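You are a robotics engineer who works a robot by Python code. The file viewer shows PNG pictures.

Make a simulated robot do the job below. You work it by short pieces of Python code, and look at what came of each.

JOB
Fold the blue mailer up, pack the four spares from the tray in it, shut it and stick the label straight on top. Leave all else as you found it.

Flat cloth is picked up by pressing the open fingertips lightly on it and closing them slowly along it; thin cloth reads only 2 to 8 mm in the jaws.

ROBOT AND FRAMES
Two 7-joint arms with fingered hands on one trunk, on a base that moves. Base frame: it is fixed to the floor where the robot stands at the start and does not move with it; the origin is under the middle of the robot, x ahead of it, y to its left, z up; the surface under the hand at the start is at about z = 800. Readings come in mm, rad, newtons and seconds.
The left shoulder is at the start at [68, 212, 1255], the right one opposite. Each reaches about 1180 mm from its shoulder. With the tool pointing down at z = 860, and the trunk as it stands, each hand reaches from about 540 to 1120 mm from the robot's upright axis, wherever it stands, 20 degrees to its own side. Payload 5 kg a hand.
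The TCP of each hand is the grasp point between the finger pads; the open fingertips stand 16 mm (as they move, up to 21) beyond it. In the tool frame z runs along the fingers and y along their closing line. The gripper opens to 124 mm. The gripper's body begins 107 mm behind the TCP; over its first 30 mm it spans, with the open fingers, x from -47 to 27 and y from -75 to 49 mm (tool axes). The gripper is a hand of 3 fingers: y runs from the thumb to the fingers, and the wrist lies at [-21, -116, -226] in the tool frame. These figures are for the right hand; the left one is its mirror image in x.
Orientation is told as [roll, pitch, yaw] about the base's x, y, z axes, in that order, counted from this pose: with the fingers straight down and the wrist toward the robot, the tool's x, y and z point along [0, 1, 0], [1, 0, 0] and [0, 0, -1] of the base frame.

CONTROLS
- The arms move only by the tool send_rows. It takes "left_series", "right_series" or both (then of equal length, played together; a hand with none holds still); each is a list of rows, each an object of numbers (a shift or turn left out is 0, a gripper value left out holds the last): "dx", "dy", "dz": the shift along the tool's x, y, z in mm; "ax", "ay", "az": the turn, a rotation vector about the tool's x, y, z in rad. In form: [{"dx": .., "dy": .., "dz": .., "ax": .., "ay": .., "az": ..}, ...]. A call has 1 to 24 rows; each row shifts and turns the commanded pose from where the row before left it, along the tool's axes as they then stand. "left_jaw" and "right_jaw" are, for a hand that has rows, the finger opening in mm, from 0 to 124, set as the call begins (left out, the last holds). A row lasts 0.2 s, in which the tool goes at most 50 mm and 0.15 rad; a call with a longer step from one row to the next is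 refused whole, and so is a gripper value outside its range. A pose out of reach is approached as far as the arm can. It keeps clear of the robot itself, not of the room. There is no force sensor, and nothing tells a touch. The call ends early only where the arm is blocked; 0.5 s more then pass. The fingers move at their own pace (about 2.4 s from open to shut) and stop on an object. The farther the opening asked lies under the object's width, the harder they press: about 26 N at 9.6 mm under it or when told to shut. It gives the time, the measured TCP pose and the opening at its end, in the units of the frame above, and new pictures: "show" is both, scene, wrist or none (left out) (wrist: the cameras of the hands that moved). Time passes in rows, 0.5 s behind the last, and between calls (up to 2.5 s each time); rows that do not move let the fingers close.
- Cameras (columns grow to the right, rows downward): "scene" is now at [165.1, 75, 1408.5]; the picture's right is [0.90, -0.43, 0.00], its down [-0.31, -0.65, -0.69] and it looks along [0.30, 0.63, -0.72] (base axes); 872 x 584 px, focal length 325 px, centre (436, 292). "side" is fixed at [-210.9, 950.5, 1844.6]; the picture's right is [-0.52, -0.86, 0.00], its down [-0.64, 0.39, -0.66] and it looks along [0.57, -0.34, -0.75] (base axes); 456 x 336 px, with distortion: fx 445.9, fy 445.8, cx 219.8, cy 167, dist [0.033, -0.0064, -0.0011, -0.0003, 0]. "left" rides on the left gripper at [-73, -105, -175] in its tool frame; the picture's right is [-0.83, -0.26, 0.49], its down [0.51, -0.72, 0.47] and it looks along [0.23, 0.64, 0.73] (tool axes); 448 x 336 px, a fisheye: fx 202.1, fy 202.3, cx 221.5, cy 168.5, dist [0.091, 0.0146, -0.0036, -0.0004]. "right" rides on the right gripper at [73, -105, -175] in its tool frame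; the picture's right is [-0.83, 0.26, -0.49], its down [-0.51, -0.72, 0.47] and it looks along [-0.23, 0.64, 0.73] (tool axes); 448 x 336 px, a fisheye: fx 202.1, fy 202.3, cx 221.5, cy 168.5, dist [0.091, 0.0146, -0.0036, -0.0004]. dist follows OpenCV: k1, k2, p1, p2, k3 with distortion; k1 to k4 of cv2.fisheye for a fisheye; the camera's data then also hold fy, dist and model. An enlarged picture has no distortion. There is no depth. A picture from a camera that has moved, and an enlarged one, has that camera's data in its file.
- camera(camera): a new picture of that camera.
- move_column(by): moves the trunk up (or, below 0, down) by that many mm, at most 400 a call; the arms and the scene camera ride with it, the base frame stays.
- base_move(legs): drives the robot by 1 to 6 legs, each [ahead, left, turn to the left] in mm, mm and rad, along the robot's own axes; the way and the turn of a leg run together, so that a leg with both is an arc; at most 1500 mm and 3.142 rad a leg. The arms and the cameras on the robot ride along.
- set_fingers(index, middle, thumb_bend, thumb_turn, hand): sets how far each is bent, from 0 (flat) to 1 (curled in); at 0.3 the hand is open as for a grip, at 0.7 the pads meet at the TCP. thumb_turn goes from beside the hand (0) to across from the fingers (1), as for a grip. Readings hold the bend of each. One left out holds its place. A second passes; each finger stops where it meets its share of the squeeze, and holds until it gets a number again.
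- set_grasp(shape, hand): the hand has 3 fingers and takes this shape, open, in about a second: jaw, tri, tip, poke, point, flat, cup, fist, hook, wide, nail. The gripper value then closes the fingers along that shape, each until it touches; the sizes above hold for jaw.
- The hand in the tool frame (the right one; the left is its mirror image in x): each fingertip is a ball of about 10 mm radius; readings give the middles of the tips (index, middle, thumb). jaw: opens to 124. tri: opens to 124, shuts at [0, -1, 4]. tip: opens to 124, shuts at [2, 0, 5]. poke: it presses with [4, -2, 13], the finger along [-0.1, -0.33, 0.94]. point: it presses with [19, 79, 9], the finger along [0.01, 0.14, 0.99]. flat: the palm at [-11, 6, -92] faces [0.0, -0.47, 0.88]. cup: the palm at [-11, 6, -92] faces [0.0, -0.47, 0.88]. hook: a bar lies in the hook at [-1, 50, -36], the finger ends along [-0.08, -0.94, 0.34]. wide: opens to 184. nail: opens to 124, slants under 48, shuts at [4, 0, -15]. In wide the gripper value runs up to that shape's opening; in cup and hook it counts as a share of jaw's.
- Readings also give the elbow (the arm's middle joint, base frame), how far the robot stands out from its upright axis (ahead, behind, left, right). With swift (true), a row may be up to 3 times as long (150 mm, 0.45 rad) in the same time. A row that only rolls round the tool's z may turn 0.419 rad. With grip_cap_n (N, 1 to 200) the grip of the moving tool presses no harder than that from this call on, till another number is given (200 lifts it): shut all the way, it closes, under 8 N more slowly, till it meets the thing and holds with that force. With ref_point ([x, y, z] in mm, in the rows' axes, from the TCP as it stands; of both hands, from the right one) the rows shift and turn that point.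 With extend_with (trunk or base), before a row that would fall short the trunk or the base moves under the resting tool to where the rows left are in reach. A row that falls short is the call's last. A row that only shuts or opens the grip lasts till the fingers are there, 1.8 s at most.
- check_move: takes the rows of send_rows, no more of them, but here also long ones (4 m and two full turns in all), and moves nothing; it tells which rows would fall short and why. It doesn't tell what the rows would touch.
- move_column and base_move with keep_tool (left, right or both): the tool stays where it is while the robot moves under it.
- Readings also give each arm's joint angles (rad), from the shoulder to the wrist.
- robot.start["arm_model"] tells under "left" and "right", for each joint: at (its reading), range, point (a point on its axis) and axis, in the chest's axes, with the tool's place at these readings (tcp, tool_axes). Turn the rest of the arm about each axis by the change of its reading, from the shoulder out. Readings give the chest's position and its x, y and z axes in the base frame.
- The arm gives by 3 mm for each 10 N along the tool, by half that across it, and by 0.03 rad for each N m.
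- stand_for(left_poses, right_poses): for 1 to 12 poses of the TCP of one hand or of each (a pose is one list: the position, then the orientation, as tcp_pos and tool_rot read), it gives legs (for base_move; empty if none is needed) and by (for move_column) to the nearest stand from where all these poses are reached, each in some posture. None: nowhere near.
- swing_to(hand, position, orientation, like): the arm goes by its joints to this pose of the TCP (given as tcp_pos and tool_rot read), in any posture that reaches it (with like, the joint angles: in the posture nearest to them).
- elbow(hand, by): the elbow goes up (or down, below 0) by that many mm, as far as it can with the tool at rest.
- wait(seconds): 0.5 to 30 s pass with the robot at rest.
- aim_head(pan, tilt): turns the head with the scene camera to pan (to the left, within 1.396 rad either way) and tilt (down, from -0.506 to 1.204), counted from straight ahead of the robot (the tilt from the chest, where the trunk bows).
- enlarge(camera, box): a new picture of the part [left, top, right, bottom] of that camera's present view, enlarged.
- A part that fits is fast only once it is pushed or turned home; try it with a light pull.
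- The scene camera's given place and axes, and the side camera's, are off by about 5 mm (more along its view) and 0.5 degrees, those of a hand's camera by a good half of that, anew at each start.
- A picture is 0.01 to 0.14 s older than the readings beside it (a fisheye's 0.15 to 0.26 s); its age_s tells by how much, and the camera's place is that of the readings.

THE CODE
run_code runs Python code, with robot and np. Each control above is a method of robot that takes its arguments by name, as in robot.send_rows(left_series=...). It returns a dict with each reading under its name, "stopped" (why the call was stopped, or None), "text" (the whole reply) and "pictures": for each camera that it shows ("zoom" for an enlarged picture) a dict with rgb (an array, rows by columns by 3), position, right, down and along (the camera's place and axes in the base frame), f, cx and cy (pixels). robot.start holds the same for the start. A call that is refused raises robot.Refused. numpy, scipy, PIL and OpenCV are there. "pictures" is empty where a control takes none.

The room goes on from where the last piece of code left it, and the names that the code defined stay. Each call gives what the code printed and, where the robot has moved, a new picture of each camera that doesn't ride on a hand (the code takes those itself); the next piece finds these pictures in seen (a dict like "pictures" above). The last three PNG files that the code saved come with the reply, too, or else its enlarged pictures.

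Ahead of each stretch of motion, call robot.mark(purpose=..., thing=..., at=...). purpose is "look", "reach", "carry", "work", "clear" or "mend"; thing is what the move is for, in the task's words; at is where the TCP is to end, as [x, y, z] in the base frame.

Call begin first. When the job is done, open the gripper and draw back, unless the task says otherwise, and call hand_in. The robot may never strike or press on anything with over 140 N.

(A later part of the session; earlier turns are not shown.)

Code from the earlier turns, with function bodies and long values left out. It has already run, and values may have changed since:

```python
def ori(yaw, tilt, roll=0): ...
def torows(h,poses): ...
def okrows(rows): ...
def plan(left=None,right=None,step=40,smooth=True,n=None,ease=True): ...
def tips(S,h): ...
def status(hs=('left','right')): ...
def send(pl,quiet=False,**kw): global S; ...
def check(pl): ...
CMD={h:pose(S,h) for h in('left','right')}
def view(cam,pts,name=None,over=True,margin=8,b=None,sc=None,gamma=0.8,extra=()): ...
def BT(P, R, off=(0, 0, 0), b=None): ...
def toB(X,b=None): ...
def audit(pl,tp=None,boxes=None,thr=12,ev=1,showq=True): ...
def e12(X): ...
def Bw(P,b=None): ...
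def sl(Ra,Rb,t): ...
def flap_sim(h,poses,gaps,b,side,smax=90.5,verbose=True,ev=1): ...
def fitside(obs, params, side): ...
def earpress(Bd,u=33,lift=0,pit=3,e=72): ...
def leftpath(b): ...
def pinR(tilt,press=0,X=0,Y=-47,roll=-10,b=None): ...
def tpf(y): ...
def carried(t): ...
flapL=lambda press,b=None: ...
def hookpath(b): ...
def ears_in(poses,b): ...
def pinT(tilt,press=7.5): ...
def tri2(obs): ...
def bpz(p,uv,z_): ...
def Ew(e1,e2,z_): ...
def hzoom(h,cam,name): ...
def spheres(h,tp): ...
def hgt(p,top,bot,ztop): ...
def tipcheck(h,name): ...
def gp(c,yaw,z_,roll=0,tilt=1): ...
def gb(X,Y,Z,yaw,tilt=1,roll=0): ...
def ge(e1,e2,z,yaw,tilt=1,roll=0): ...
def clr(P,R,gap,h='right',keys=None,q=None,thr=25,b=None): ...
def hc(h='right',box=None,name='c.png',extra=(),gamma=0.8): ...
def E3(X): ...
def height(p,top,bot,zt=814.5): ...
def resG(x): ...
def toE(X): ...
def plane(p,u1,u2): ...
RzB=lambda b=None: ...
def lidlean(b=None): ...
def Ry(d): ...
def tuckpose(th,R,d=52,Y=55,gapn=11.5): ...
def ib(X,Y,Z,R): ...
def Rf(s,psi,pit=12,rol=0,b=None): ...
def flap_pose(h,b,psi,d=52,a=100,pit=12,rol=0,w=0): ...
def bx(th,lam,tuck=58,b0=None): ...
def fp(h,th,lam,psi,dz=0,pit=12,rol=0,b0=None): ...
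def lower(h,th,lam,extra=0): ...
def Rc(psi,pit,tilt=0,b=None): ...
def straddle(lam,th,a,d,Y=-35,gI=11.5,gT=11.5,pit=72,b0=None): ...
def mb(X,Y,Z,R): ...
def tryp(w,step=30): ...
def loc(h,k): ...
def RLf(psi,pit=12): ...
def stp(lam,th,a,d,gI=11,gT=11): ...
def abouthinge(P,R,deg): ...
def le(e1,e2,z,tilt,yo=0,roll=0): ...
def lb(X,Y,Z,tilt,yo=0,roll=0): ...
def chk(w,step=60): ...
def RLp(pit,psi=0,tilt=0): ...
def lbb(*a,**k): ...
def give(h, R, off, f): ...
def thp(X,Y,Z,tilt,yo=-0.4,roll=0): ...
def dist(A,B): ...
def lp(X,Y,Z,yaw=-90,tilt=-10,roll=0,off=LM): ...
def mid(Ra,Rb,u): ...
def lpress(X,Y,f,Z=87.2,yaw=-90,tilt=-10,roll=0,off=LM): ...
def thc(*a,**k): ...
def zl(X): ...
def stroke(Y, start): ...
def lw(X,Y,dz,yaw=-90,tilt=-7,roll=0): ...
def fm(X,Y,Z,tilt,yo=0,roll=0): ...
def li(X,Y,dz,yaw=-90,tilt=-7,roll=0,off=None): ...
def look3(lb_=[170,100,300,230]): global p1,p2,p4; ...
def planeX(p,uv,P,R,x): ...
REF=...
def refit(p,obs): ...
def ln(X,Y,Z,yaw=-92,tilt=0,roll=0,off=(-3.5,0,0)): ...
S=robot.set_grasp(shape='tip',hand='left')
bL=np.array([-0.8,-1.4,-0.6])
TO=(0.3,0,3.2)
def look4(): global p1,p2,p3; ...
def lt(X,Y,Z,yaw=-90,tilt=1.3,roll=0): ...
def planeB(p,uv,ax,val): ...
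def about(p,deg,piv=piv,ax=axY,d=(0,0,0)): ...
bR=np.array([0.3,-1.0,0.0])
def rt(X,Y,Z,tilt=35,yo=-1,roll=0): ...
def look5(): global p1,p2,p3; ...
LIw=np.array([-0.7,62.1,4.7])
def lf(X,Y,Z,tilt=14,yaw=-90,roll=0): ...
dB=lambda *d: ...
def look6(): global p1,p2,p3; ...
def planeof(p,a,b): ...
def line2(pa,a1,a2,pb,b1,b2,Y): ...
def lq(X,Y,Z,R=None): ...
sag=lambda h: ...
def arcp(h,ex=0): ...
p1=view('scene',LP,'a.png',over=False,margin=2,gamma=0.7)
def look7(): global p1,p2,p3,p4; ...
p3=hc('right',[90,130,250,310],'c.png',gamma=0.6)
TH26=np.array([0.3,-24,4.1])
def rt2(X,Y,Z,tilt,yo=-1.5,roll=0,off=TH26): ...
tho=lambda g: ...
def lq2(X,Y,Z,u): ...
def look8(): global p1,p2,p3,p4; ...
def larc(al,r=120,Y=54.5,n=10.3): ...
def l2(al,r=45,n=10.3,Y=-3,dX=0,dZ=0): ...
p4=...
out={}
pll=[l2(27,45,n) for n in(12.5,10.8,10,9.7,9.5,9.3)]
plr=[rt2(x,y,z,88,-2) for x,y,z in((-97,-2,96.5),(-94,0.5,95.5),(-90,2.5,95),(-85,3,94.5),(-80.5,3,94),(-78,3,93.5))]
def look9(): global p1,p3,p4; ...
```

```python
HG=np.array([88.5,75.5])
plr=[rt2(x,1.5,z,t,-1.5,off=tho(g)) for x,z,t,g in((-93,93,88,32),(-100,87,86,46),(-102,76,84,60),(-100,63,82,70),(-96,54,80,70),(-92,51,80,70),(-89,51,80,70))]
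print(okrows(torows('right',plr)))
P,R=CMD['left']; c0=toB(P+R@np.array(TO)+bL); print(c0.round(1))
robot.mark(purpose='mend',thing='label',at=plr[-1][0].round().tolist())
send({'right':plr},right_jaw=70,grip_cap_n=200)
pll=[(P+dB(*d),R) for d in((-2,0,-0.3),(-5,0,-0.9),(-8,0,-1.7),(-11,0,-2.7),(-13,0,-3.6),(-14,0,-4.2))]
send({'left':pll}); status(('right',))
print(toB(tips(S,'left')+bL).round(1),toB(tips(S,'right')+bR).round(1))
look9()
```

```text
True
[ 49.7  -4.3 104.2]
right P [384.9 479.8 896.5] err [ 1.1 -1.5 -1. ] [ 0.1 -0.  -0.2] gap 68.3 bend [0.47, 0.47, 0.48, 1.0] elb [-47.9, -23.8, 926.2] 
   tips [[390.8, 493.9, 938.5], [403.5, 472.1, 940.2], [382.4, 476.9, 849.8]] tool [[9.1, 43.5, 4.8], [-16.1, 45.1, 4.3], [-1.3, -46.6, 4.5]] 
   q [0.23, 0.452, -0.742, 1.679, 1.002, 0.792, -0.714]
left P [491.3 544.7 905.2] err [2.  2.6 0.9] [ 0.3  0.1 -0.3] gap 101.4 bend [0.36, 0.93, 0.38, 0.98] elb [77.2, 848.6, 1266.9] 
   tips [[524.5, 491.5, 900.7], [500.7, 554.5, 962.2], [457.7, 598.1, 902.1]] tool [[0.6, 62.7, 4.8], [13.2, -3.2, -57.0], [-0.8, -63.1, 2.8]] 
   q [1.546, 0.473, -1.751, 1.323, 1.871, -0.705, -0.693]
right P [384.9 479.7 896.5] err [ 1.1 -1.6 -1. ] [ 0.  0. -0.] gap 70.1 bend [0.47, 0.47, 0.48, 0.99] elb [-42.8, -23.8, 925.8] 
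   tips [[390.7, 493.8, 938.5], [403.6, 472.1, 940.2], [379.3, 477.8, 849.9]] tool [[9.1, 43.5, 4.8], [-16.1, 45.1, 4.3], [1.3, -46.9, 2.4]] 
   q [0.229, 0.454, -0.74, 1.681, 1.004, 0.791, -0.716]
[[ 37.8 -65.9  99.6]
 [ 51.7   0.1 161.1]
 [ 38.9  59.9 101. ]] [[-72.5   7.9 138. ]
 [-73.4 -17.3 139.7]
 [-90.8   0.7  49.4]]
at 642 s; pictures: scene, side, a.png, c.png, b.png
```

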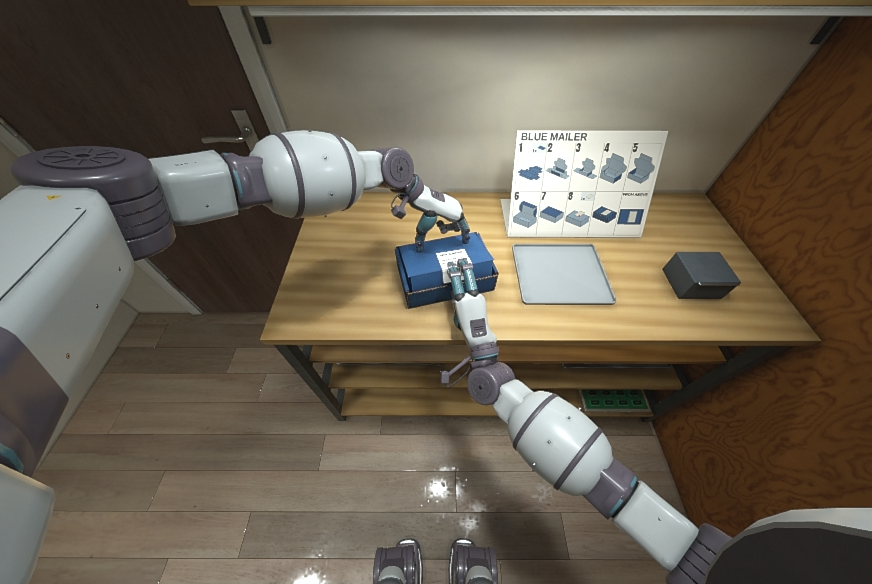

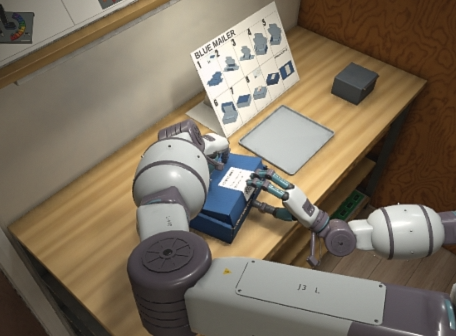

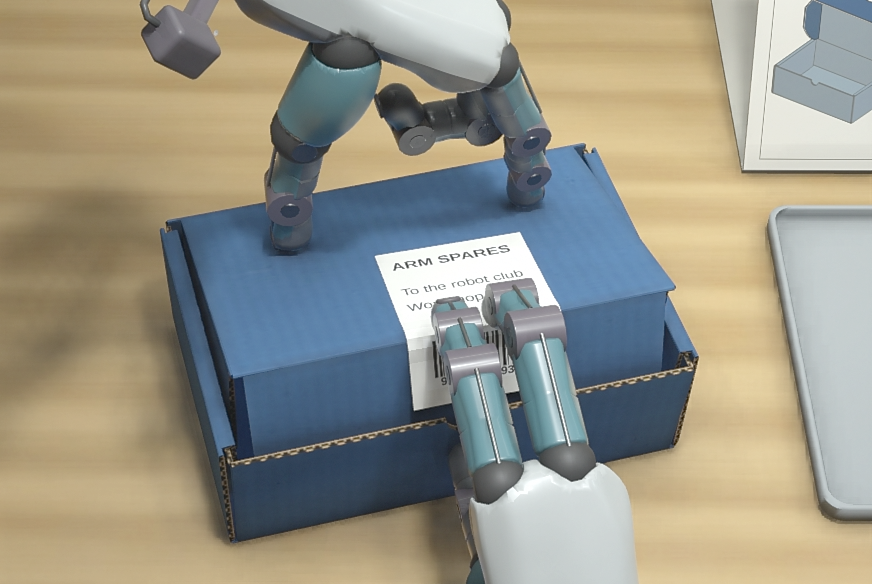

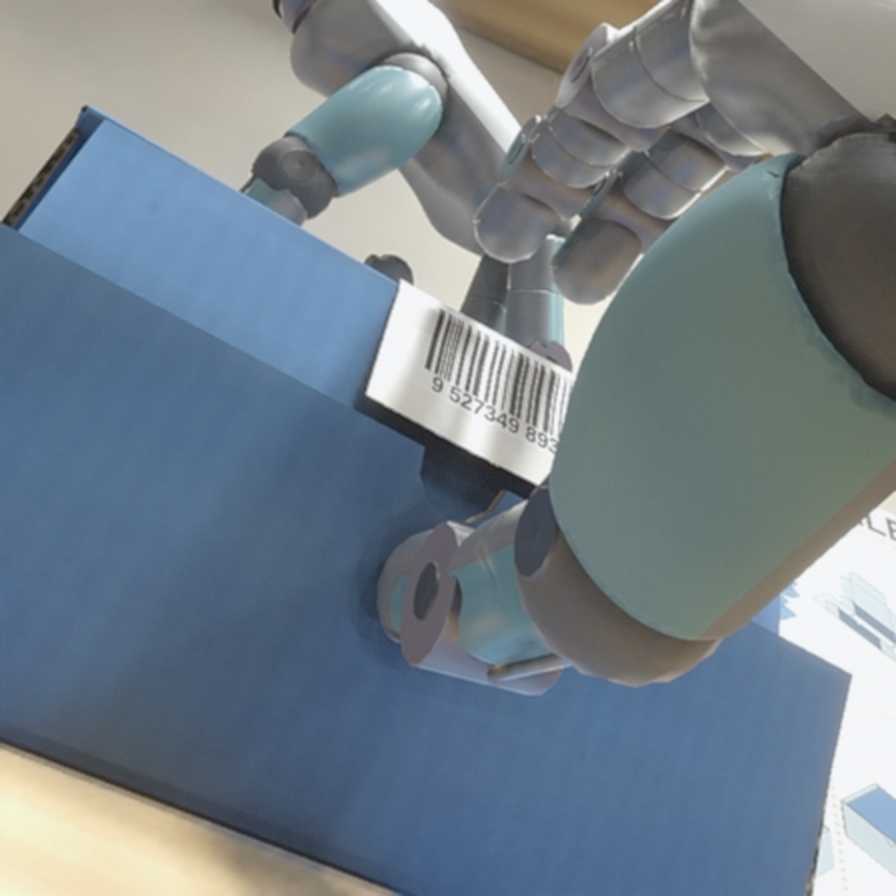

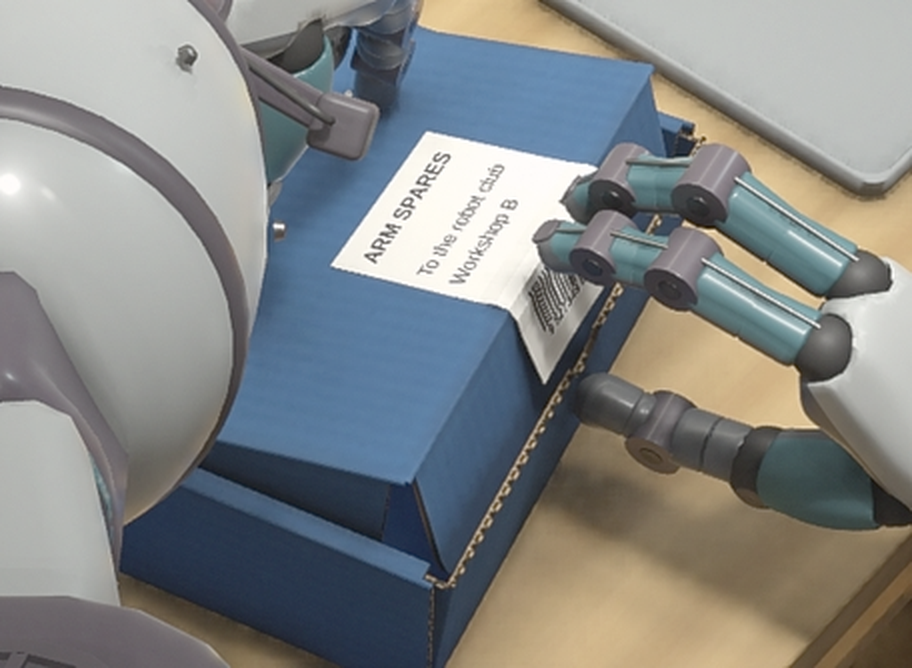

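```python
refit(p1,{'BLs':(160,230),'BRs':(597,150),'FRs':(699,357),'FLb':(231,542),'FRb':(675,447),'FLs':(218,456)})
for nm,ob in(('foldL',[(p1,(404,340)),(p4,(508,309)),(p3,(400,279))]),('endL sr',[(p1,(414,410)),(p3,(366,395))]),('endL dr',[(p4,(544,384)),(p3,(366,395))]),('lidFL',[(p1,(230,377)),(p4,(410,485))]),('wallFR',[(p1,(695,366)),(p3,(851,674))]),('notchL s',[(p1,(447,420)),(p3,(425,447))])):
    X,e=tri2(ob); print(nm,toB(X).round(1),round(e,1))
print('wall top',line2(p1,(232,464),(695,366),p3,(0,223),(851,674),27).round(1),line2(p4,(450,585),(572,378),p3,(0,223),(425,447),27).round(1))
print('hinge',toB(bpz(p1,(183,217),876)).round(1),toB(bpz(p1,(578,145),876)).round(1))
p2=hc('left',[270,130,370,230],'b.png',gamma=0.6)
print(toB(p2['position']).round())
```

```text
BOX [455.4 524.5] 32.79 res 1.0
foldL [-57.6  26.9 114.8] 1.6
endL sr [-72.6  26.9  79.2] 0.6
endL dr [-73.8  26.7  79.5] 1.3
lidFL [-60.2 112.6 116.7] 0.0
wallFR [ -77.7 -119.1   73.6] 0.1
notchL s [-78.5  11.5  73.5] 0.5
wall top [-77.7  27.   73.4] [-80.4  27.   72.9]
hinge [ 89.1 109.8  75.5] [  87.8 -113.8   75.5]
[-31. 101. 275.]
at 642 s; pictures: b.png
```

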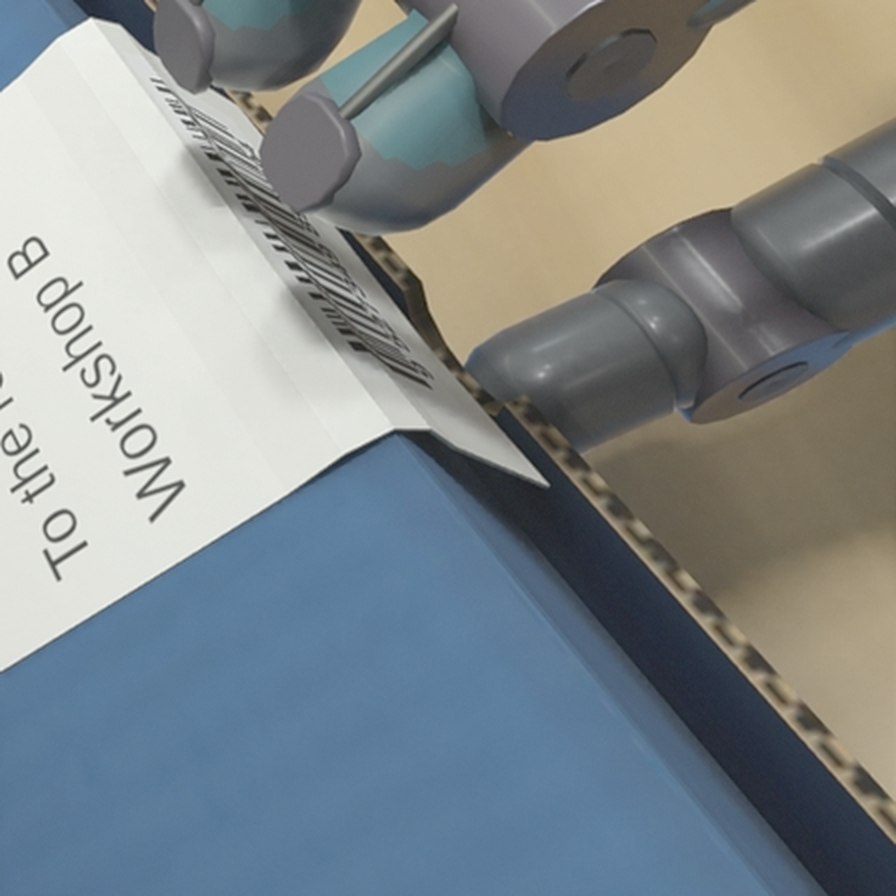

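```python
WL=[lt(43,-3,110,-90,0.6),lt(75,-3,104,-90,0.6),lt(100,-3,92,-90,0.6),lt(103,-3,78,-90,0.6),lt(99,-3,73,-90,0.6)]
pl=plan(left=WL,n=8)
push=[lt(x,-3,73,-90,0.6) for x in(96,93,90,87.5,86)]
R0r=CMD['right']; plr=[R0r]*8+[rt2(x,1.5,51,t,-1.5,off=tho(70)) for x,t in((-88.6,78.5),(-88.2,77),(-87.8,75),(-87.4,73),(-87,72))]
pl={'left':pl['left']+push,'right':plr}; check(pl)
robot.mark(purpose='mend',thing='lid',at=push[-1][0].round().tolist())
send(pl)
print(toB(tips(S,'left')+bL).round(1),toB(tips(S,'right')+bR).round(1))
look9(); p2=hc('left',[290,120,390,220],'b.png',gamma=0.6)
```

```text
13 rows: every row is in reach
left fingertips at the last pose, as now bent (base frame): [[564.0, 518.0, 872.0], [538.0, 581.0, 934.0], [495.0, 623.0, 873.0]]
right fingertips at the last pose, as now bent (base frame): [[402.0, 501.0, 937.0], [415.0, 480.0, 938.0], [380.0, 479.0, 851.0]]
left P [532.3 573.4 875.5] err [ 2.4  3.5 -1.8] [ 0.1 -0.   0.1] gap 102.1 bend [0.35, 0.93, 0.38, 0.99] elb [88.0, 824.0, 1237.7] 
   tips [[567.5, 521.8, 871.3], [541.3, 583.7, 932.5], [499.3, 627.6, 871.9]] tool [[1.5, 62.4, 4.8], [13.2, -3.2, -57.0], [1.7, -63.5, 3.0]] 
   q [1.477, 0.41, -1.677, 1.115, 1.93, -0.754, -0.846]
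right P [388.1 482.1 895.1] err [-2.  -2.7 -1.4] [-0.4  0.6  0.1] gap 70.1 bend [0.47, 0.47, 0.47, 1.0] elb [-70.0, -26.1, 923.6] 
   tips [[399.1, 499.6, 934.7], [412.3, 478.1, 936.5], [379.7, 474.9, 849.6]] tool [[9.1, 43.5, 4.8], [-16.1, 45.1, 4.3], [-1.7, -46.6, 4.3]] 
   q [0.175, 0.429, -0.644, 1.777, 1.159, 0.574, -0.883]
[[ 91.3 -63.8  70.2]
 [102.8   2.5 131.4]
 [ 91.3  62.1  70.8]] [[-61.1   8.5 134.2]
 [-61.7 -16.7 136. ]
 [-90.8  -1.7  49.1]]
at 646 s; pictures: scene, side, a.png, c.png, b.png
```

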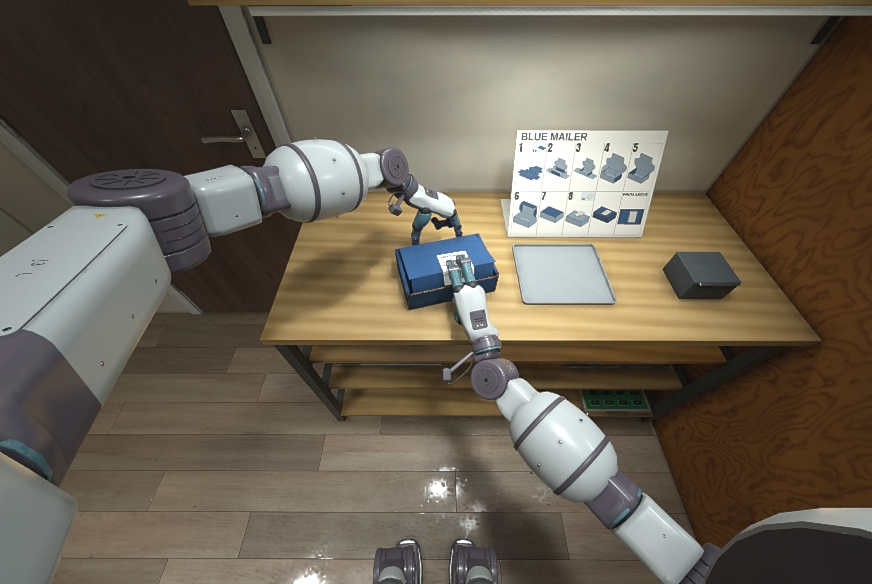

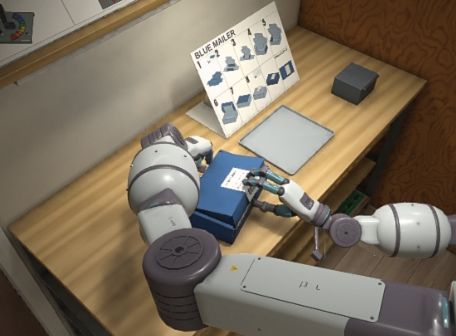

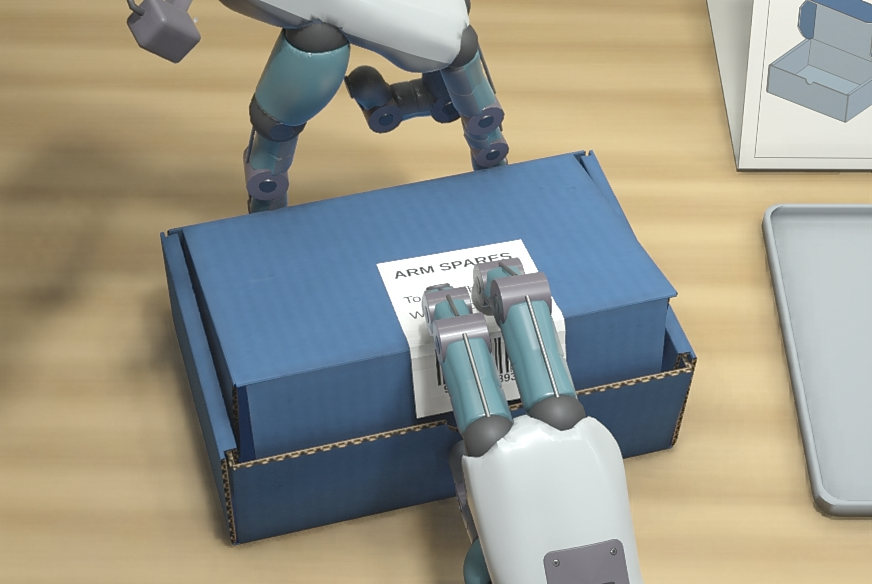

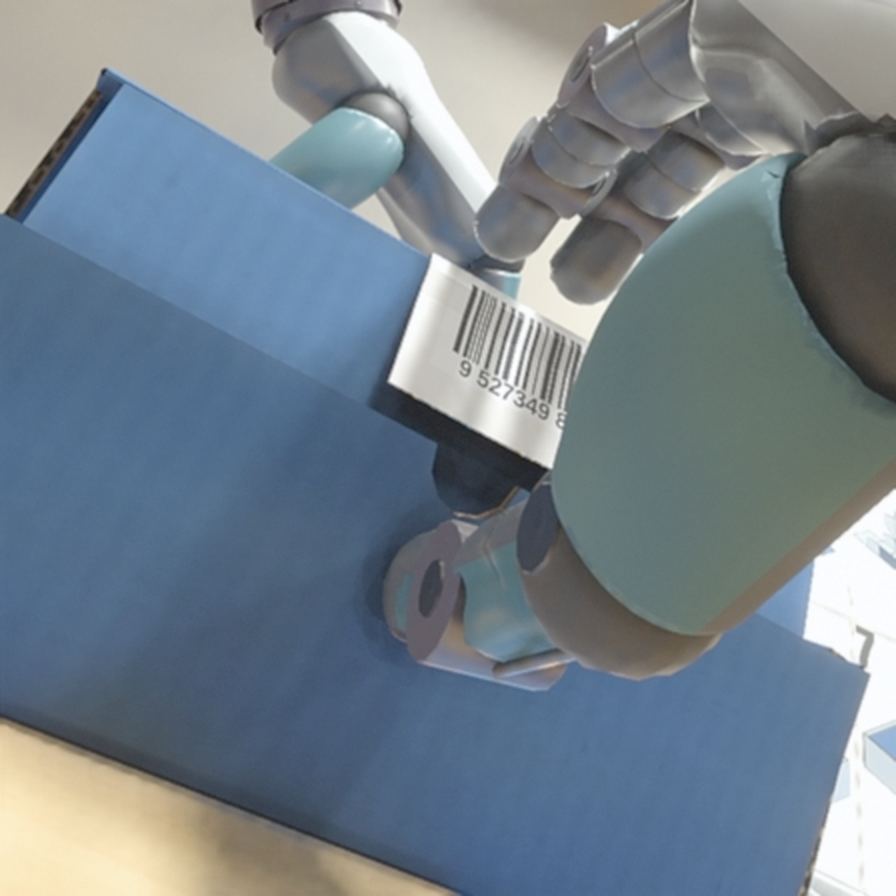

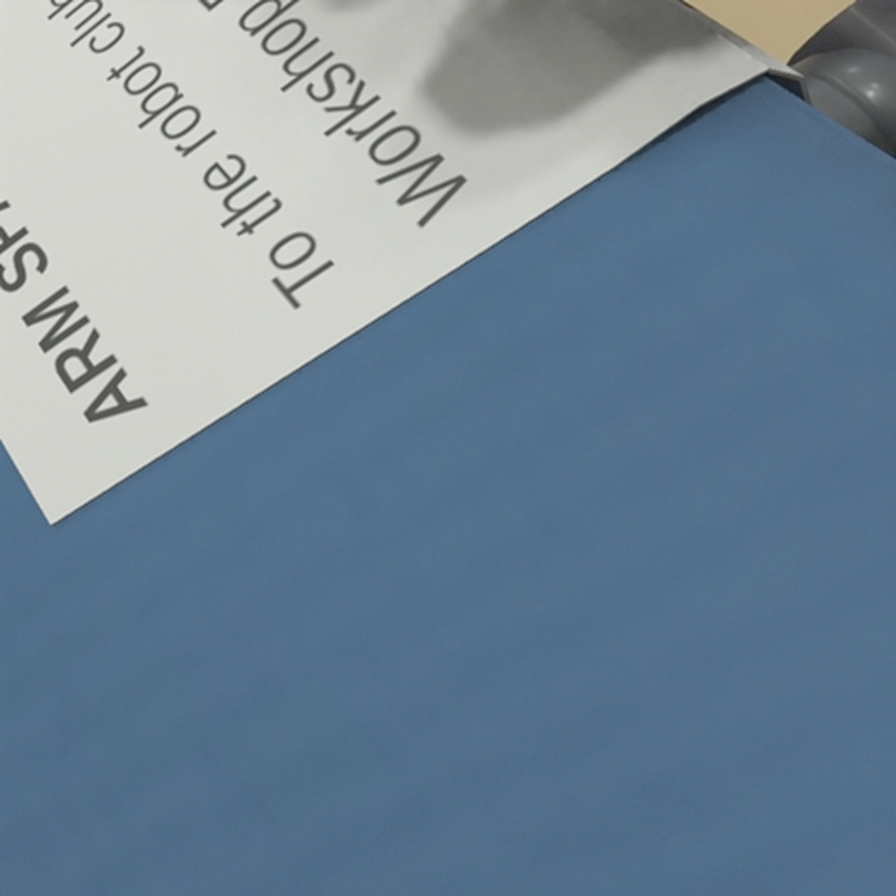

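```python
import inspect
status()
look9()
```

```text
left P [532.3 573.4 875.5] err [ 2.4  3.5 -1.8] [ 0.1 -0.   0.1] gap 102.1 bend [0.35, 0.93, 0.38, 0.99] elb [88.0, 824.0, 1237.7] 
   tips [[567.5, 521.8, 871.3], [541.3, 583.7, 932.5], [499.3, 627.6, 871.9]] tool [[1.5, 62.4, 4.8], [13.2, -3.2, -57.0], [1.7, -63.5, 3.0]] 
   q [1.477, 0.41, -1.677, 1.115, 1.93, -0.754, -0.846]
right P [388.1 482.1 895.1] err [-2.  -2.7 -1.4] [-0.4  0.6  0.1] gap 70.1 bend [0.47, 0.47, 0.47, 1.0] elb [-70.0, -26.1, 923.6] 
   tips [[399.1, 499.6, 934.7], [412.3, 478.1, 936.5], [379.7, 474.9, 849.6]] tool [[9.1, 43.5, 4.8], [-16.1, 45.1, 4.3], [-1.7, -46.6, 4.3]] 
   q [0.175, 0.429, -0.644, 1.777, 1.159, 0.574, -0.883]
at 646 s; pictures: a.png, c.png, b.png
```

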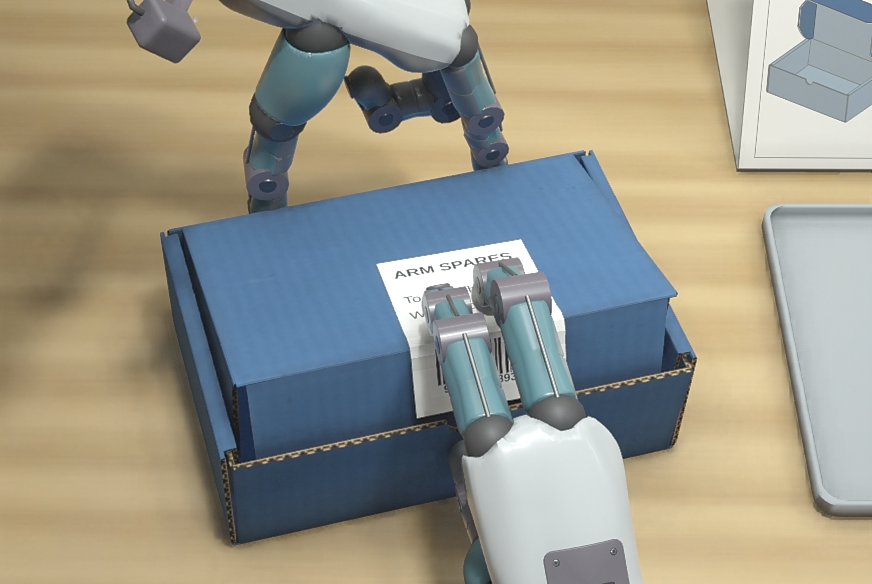

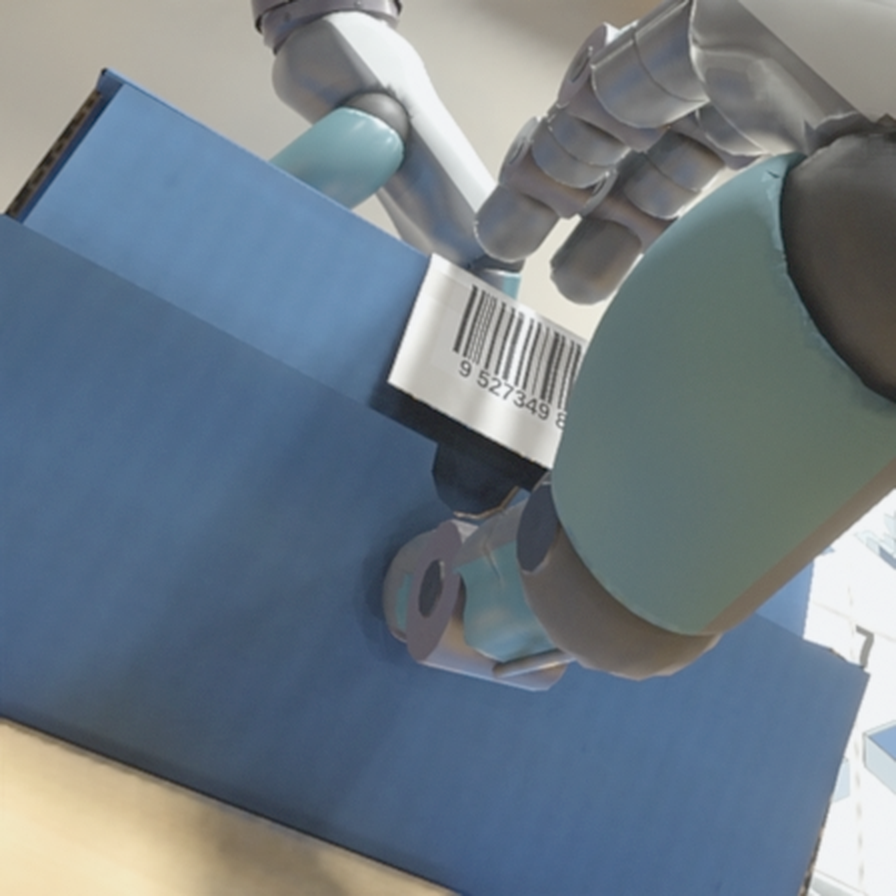

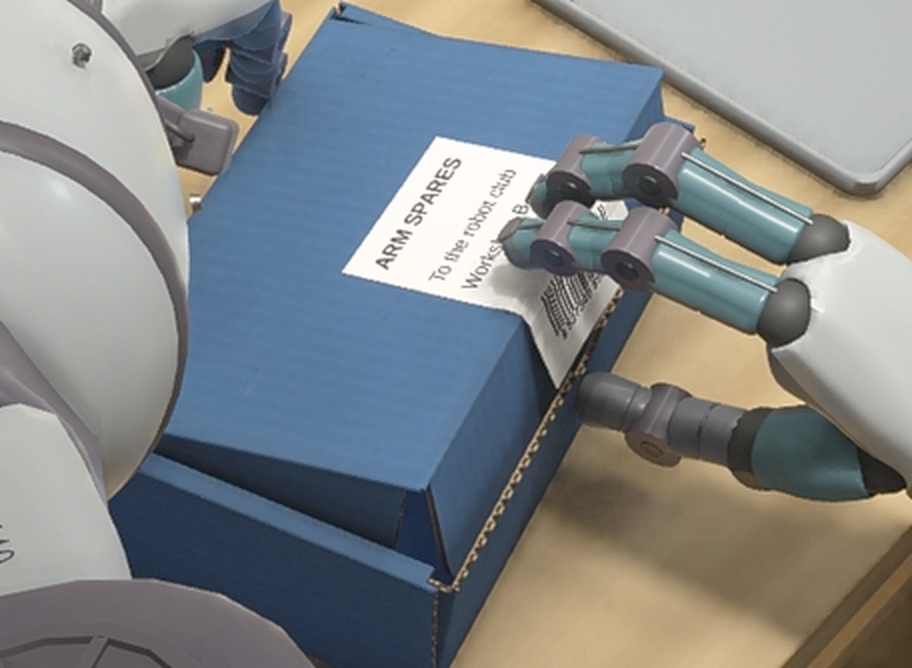

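```python
print(REF)
refit(p1,{'BLs':(161,233),'BRs':(593,151),'FRs':(698,358),'FLb':(234,544),'FRb':(674,447),'FLs':(221,459)})
for nm,obs in {'endL':[(p1,(417,418)),(p3,(387,382)),(p4,(557,388))],'endL13':[(p1,(417,418)),(p3,(387,382))],'endL14':[(p1,(417,418)),(p4,(557,388))],'foldL':[(p1,(408,349)),(p3,(432,254)),(p4,(523,315))],'farL':[(p1,(376,264)),(p4,(341,272))],'farR':[(p1,(522,240)),(p4,(436,137))],'notchL':[(p1,(446,422)),(p3,(438,443))]}.items():
    X,r=tri2(obs); print(nm,toB(X).round(1),round(r,1))
for Y in (60,27,0,-50):
    print(Y,line2(p1,(230,466),(697,359),p3,(0,215),(868,674),Y).round(1))
print(toB(tips(S,'right')[2]).round(1),[toB(t).round(1) for t in tips(S,'right')],[toB(t).round(1) for t in tips(S,'left')])
pz=view('scene',[Bw([x,y,z]) for x in(-90,-50) for y in(-10,60) for z in(60,120)],'a.png',over=False,margin=3,gamma=0.7)
pq=view('side',[Bw([x,y,z]) for x in(-100,-50) for y in(-50,60) for z in(60,120)],'b.png',over=False,margin=3,gamma=0.7)
```

```text
{'BLs': (79.9, 122.6, 78.5), 'BRs': (79.1, -120.7, 78.5), 'FLs': (-75.0, 124.0, 78.5), 'FRs': (-76.5, -121.0, 78.5), 'FLb': (-74.1, 123.5, 1.5), 'FRb': (-74.8, -120.0, 1.5)}
BOX [452.9 522.5] 33.23 res 0.9
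endL [-78.4  27.6  81.6] 1.8
endL13 [-77.8  28.   81. ] 1.1
endL14 [-79.3  27.3  83.1] 0.3
foldL [-63.   27.7 116.1] 1.6
farL [11.2 23.2 97.5] 0.2
farR [  7.7 -54.2  97.2] 0.0
notchL [-79.2  12.8  74.5] 0.5
60 [-76.5  60.   74.1]
27 [-76.1  27.   74.2]
0 [-75.8   0.   74.3]
-50 [-75.2 -50.   74.4]
[-87.2   0.3  49.1] [array([-57.5,  10.3, 134.2]), array([-58.3, -14.9, 136. ]), array([-87.2,   0.3,  49.1])] [array([ 95.5, -63.4,  70.8]), array([107.5,   2.8, 132. ]), array([96.4, 62.6, 71.4])]
at 646 s; pictures: a.png, b.png
```

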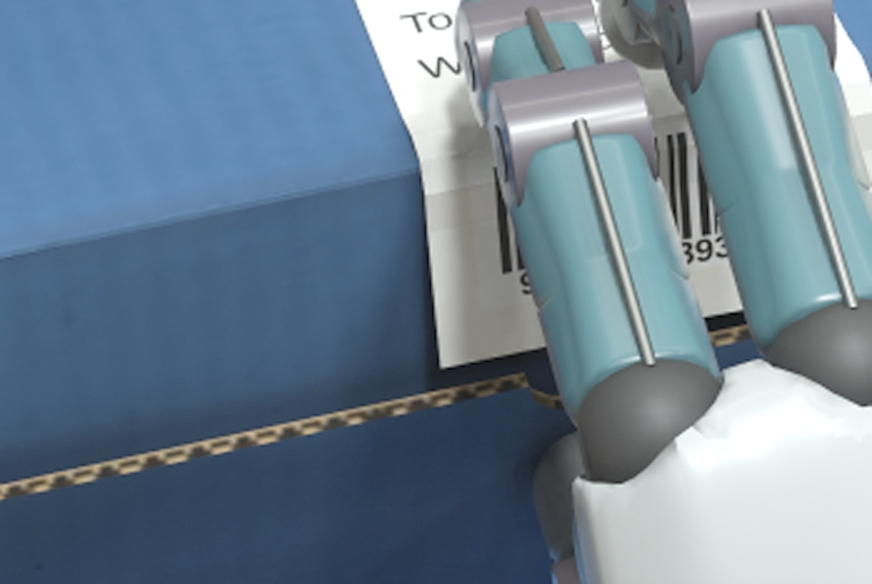

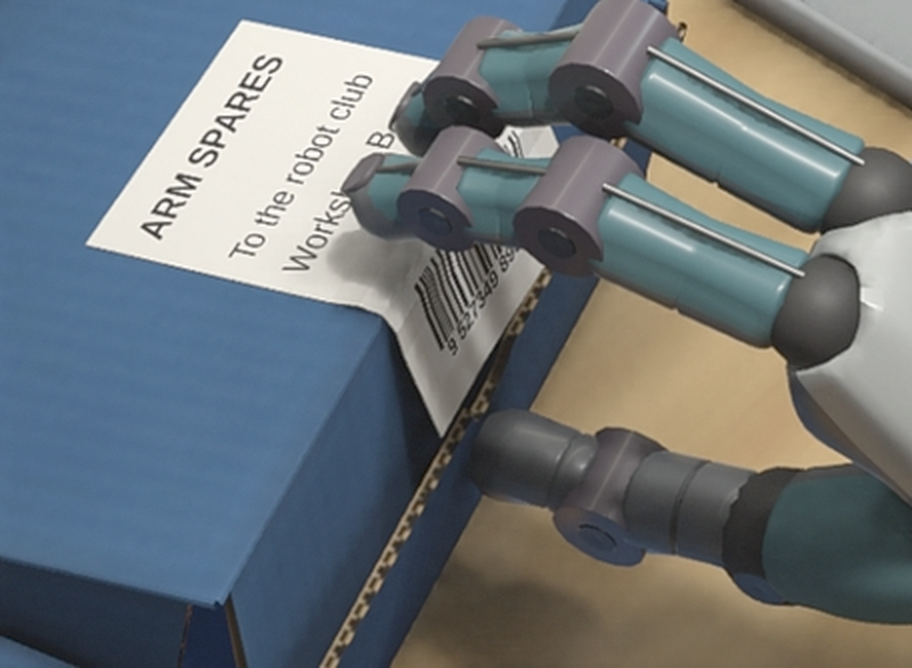

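```python
for nm,obs in {'endL':[(pz,(441,367)),(pq,(442,436))],'notch out':[(pz,(528,387)),(pq,(487,414))],'notch in':[(pz,(524,374)),(pq,(472,408))],'endL3':[(pz,(441,367)),(p3,(387,382))],'notch out3':[(pz,(528,387)),(p3,(438,443))],'fold':[(pz,(419,160)),(pq,(396,331))],'s4':[(pz,(412,125)),(pq,(384,317))]}.items():
    X,r=tri2(obs); print(nm,toB(X).round(1),round(r,1))
for Y in (27,0,-20,-50):
    print(Y,'end',line2(pz,(441,367),(748,310),p3,(387,382),(551,468),Y).round(1),'wall',line2(pz,(0,498),(527,387),p3,(0,215),(868,674),Y).round(1))
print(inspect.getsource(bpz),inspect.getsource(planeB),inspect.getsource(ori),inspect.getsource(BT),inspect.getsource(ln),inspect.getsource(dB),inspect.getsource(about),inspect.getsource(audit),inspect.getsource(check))
print(bL,bR,HG,TO,LIw,TH26)
```

```text
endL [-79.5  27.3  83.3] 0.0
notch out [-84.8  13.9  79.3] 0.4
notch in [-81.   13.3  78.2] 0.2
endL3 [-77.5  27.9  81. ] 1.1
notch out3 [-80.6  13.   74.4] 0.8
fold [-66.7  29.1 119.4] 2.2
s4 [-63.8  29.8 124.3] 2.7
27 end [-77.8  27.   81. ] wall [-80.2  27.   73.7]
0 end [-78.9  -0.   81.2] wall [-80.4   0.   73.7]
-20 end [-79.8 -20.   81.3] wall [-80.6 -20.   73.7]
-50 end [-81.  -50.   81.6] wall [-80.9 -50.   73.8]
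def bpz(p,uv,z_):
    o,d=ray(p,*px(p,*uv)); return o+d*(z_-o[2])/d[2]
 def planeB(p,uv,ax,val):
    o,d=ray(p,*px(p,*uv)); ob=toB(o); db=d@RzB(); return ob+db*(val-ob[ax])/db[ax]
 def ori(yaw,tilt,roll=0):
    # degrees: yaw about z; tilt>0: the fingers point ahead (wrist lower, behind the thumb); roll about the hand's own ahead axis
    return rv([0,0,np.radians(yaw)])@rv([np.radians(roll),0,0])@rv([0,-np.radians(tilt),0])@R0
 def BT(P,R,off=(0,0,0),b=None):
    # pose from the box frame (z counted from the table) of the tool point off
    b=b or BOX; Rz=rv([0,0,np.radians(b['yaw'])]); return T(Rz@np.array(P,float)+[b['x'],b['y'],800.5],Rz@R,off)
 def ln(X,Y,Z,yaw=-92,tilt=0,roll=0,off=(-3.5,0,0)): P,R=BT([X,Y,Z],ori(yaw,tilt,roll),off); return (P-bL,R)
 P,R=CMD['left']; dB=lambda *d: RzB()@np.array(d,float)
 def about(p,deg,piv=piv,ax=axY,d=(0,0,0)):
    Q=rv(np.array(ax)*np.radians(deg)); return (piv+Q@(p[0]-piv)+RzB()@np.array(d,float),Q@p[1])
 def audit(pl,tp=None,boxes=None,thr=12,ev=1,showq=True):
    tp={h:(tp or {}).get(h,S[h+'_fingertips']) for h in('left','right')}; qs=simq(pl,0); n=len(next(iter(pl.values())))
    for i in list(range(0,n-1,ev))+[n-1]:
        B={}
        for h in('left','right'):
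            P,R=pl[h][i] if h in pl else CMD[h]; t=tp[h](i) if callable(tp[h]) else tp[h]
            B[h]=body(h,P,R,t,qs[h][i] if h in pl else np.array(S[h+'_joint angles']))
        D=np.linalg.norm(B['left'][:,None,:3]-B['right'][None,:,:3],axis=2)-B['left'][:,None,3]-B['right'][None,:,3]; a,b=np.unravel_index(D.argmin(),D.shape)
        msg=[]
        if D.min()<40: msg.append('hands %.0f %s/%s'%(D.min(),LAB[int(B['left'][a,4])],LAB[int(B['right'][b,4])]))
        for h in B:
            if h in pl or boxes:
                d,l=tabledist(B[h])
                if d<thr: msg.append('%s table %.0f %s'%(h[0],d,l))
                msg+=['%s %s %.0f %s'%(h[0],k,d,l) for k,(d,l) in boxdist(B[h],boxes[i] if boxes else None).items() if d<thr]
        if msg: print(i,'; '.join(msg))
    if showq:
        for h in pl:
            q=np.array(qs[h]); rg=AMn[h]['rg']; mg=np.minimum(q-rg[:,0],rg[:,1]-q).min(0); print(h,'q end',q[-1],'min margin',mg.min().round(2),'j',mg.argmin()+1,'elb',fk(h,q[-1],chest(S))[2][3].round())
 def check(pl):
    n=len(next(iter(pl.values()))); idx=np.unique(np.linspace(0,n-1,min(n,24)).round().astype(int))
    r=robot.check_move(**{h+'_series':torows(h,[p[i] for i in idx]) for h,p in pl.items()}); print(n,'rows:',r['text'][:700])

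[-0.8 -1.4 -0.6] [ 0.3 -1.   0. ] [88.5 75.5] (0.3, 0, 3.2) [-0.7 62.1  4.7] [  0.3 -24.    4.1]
at 646 s; pictures: none, as the robot has not moved
```

```python
P,R=CMD['left']; tgt=(P+dB(-6,0,0),R)
robot.mark(purpose='mend',thing='mailer back wall',at=tgt[0].round().tolist())
send(plan(left=[tgt],n=4))
def look10():
    global p1,p3,pz,pq
    p1=view('scene',[Bw([x,y,z]) for x in(-90,100) for y in(-135,135) for z in(0,150)],'d.png',over=False,margin=3,gamma=0.7)
    pz=view('scene',[Bw([x,y,z]) for x in(-110,-40) for y in(-60,60) for z in(50,120)],'a.png',over=False,margin=3,gamma=0.7)
    pq=view('side',[Bw([x,y,z]) for x in(-100,-50) for y in(-50,60) for z in(60,120)],'b.png',over=False,margin=3,gamma=0.7)
    p3=hc('right',[140,130,290,300],'c.png',gamma=0.6)
look10()
```

```text
left P [528.1 569.1 877. ] err [ 3.3  2.5 -0.3] [ 0.2 -0.1  0.1] gap 102.0 bend [0.36, 0.93, 0.36, 0.98] elb [88.6, 829.8, 1238.7] 
   tips [[561.8, 517.7, 873.4], [537.0, 579.3, 934.0], [493.8, 623.2, 872.2]] tool [[0.3, 61.4, 4.2], [13.2, -3.2, -57.0], [0.6, -64.1, 4.2]] 
   q [1.482, 0.417, -1.684, 1.138, 1.916, -0.745, -0.826]
at 647 s; pictures: scene, side, a.png, b.png, c.png
```

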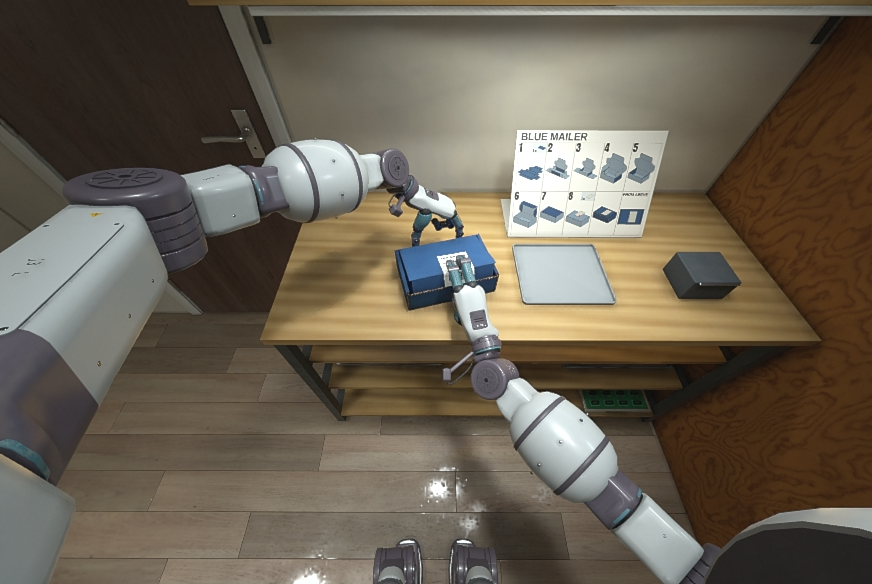

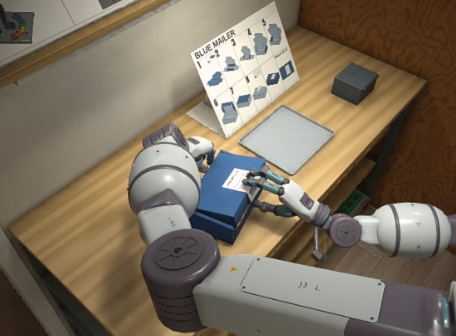

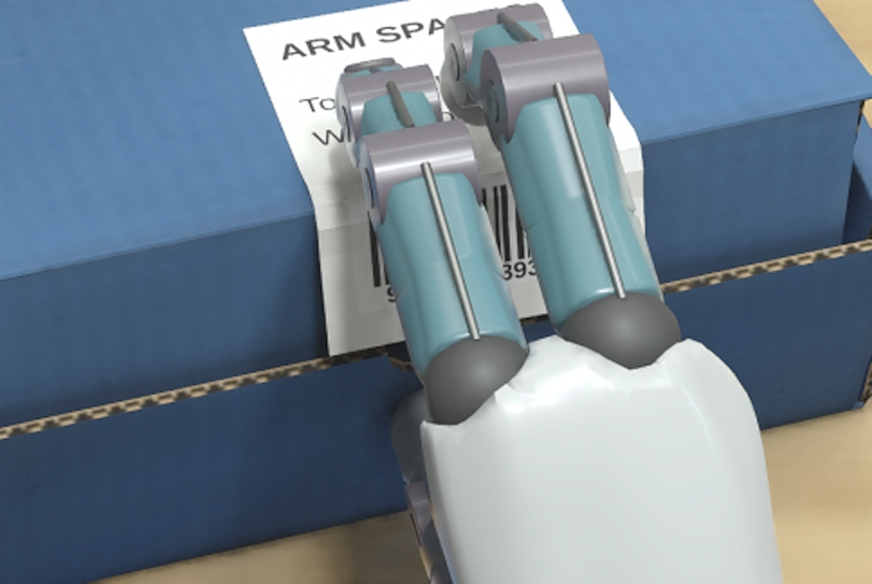

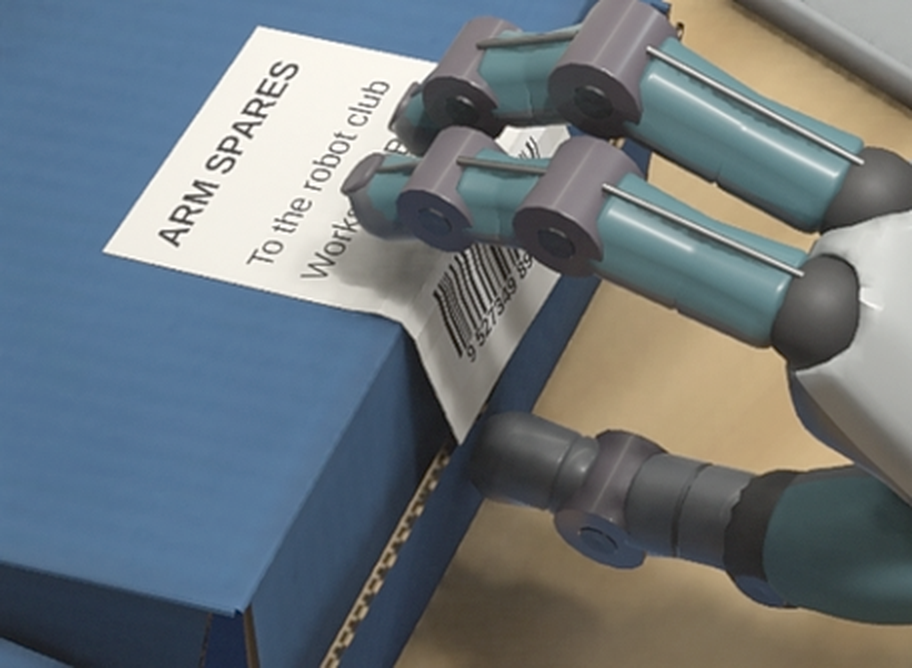

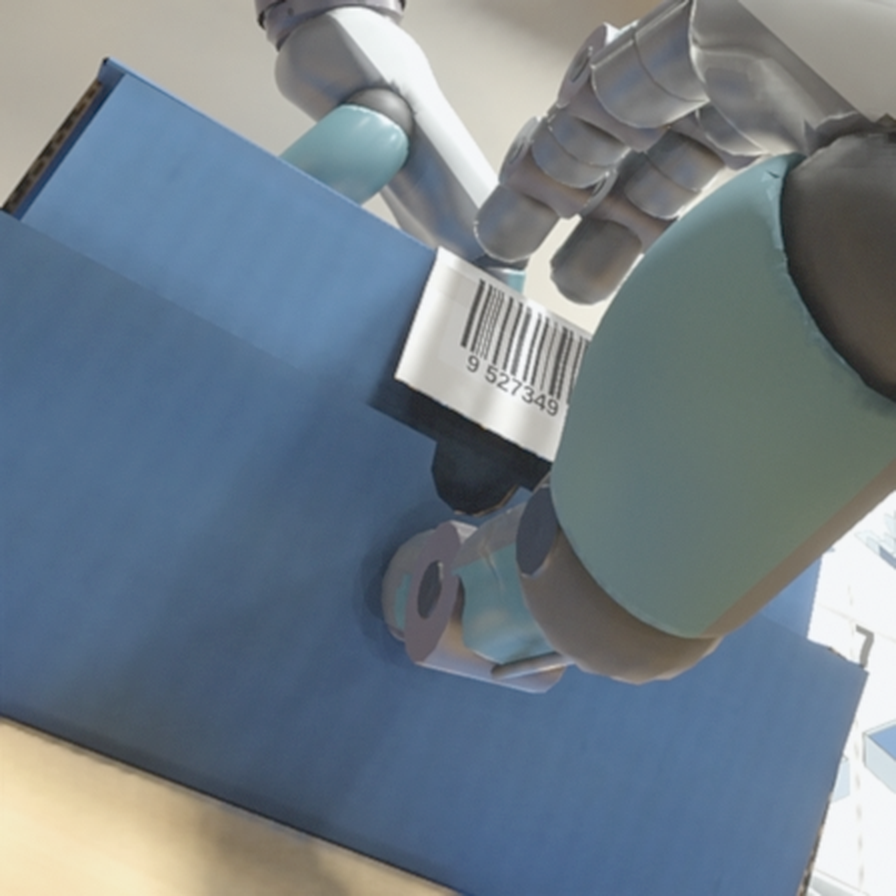

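```python
for nm,obs in {'endL':[(pz,(329,356)),(pq,(459,444))],'endL3':[(pz,(329,356)),(p3,(395,375))],'notch out3':[(pz,(386,354)),(p3,(437,442))],'fold':[(pz,(314,210)),(p3,(438,247))],'farL':[(pz,(243,28)),(pq,(103,251))]}.items():
    X,r=tri2(obs); print(nm,toB(X).round(1),round(r,1))
for Y in (27,0,-20,-50):
    print(Y,'end',line2(pz,(329,356),(546,314),p3,(395,375),(556,459),Y).round(1),'wall',line2(pz,(0,439),(872,250),p3,(0,210),(868,673),Y).round(1))
print([toB(t).round(1) for t in tips(S,'right')],[toB(t).round(1) for t in tips(S,'left')])
```

```text
endL [-83.9  28.   83.5] 0.1
endL3 [-82.8  28.7  82.2] 1.0
notch out3 [-80.1  13.5  74.4] 0.5
fold [-67.1  28.5 116.2] 1.0
farL [ 6.1 23.8 98.7] 0.0
27 end [-83.1  27.   82.2] wall [-80.5  27.   74.2]
0 end [-84.1   0.   82.5] wall [-80.5  -0.   74.2]
-20 end [-84.8 -20.   82.8] wall [-80.5 -20.   74.1]
-50 end [-86.  -50.   83.2] wall [-80.6 -50.   74.1]
[array([-57.7,  10.3, 134.1]), array([-58.5, -14.9, 135.8]), array([-87.4,   1.9,  49.3])] [array([ 88.5, -63.6,  72.9]), array([101.5,   1.4, 133.5]), array([89.4, 61.9, 71.7])]
at 647 s; pictures: none, as the robot has not moved
```

```python
robot.mark(purpose='mend',thing='mailer lid',at=CMD['right'][0].round().tolist())
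S=robot.set_fingers(index=0.63,middle=0.64,hand='right'); status()
print([toB(t).round(1) for t in tips(S,'right')])
look10()
```

```text
left P [527.  568.8 877.8] err [2.2 2.2 0.5] [ 0.1 -0.2 -0. ] gap 104.5 bend [0.35, 0.93, 0.37, 0.98] elb [86.6, 832.2, 1242.2] 
   tips [[561.2, 516.8, 873.7], [535.8, 579.0, 934.8], [492.7, 622.2, 874.6]] tool [[0.6, 62.2, 4.8], [13.2, -3.2, -57.0], [0.0, -63.5, 2.5]] 
   q [1.48, 0.419, -1.682, 1.143, 1.918, -0.745, -0.829]
right P [388.3 482.1 895.5] err [-1.8 -2.7 -1. ] [-0.5  0.6  0.1] gap 44.5 bend [0.7, 0.7, 0.52, 1.0] elb [-70.0, -26.1, 923.6] 
   tips [[389.3, 493.3, 906.5], [401.3, 472.2, 905.6], [379.2, 476.5, 850.2]] tool [[9.0, 12.6, 2.8], [-15.3, 11.4, 2.4], [0.0, -46.3, 4.4]] 
   q [0.175, 0.429, -0.644, 1.778, 1.159, 0.574, -0.885]
[array([-69.2,  10.4, 106. ]), array([-70.7, -13.8, 105.1]), array([-86.8,   1.9,  49.7])]
at 648 s; pictures: scene, side, a.png, b.png, c.png
```

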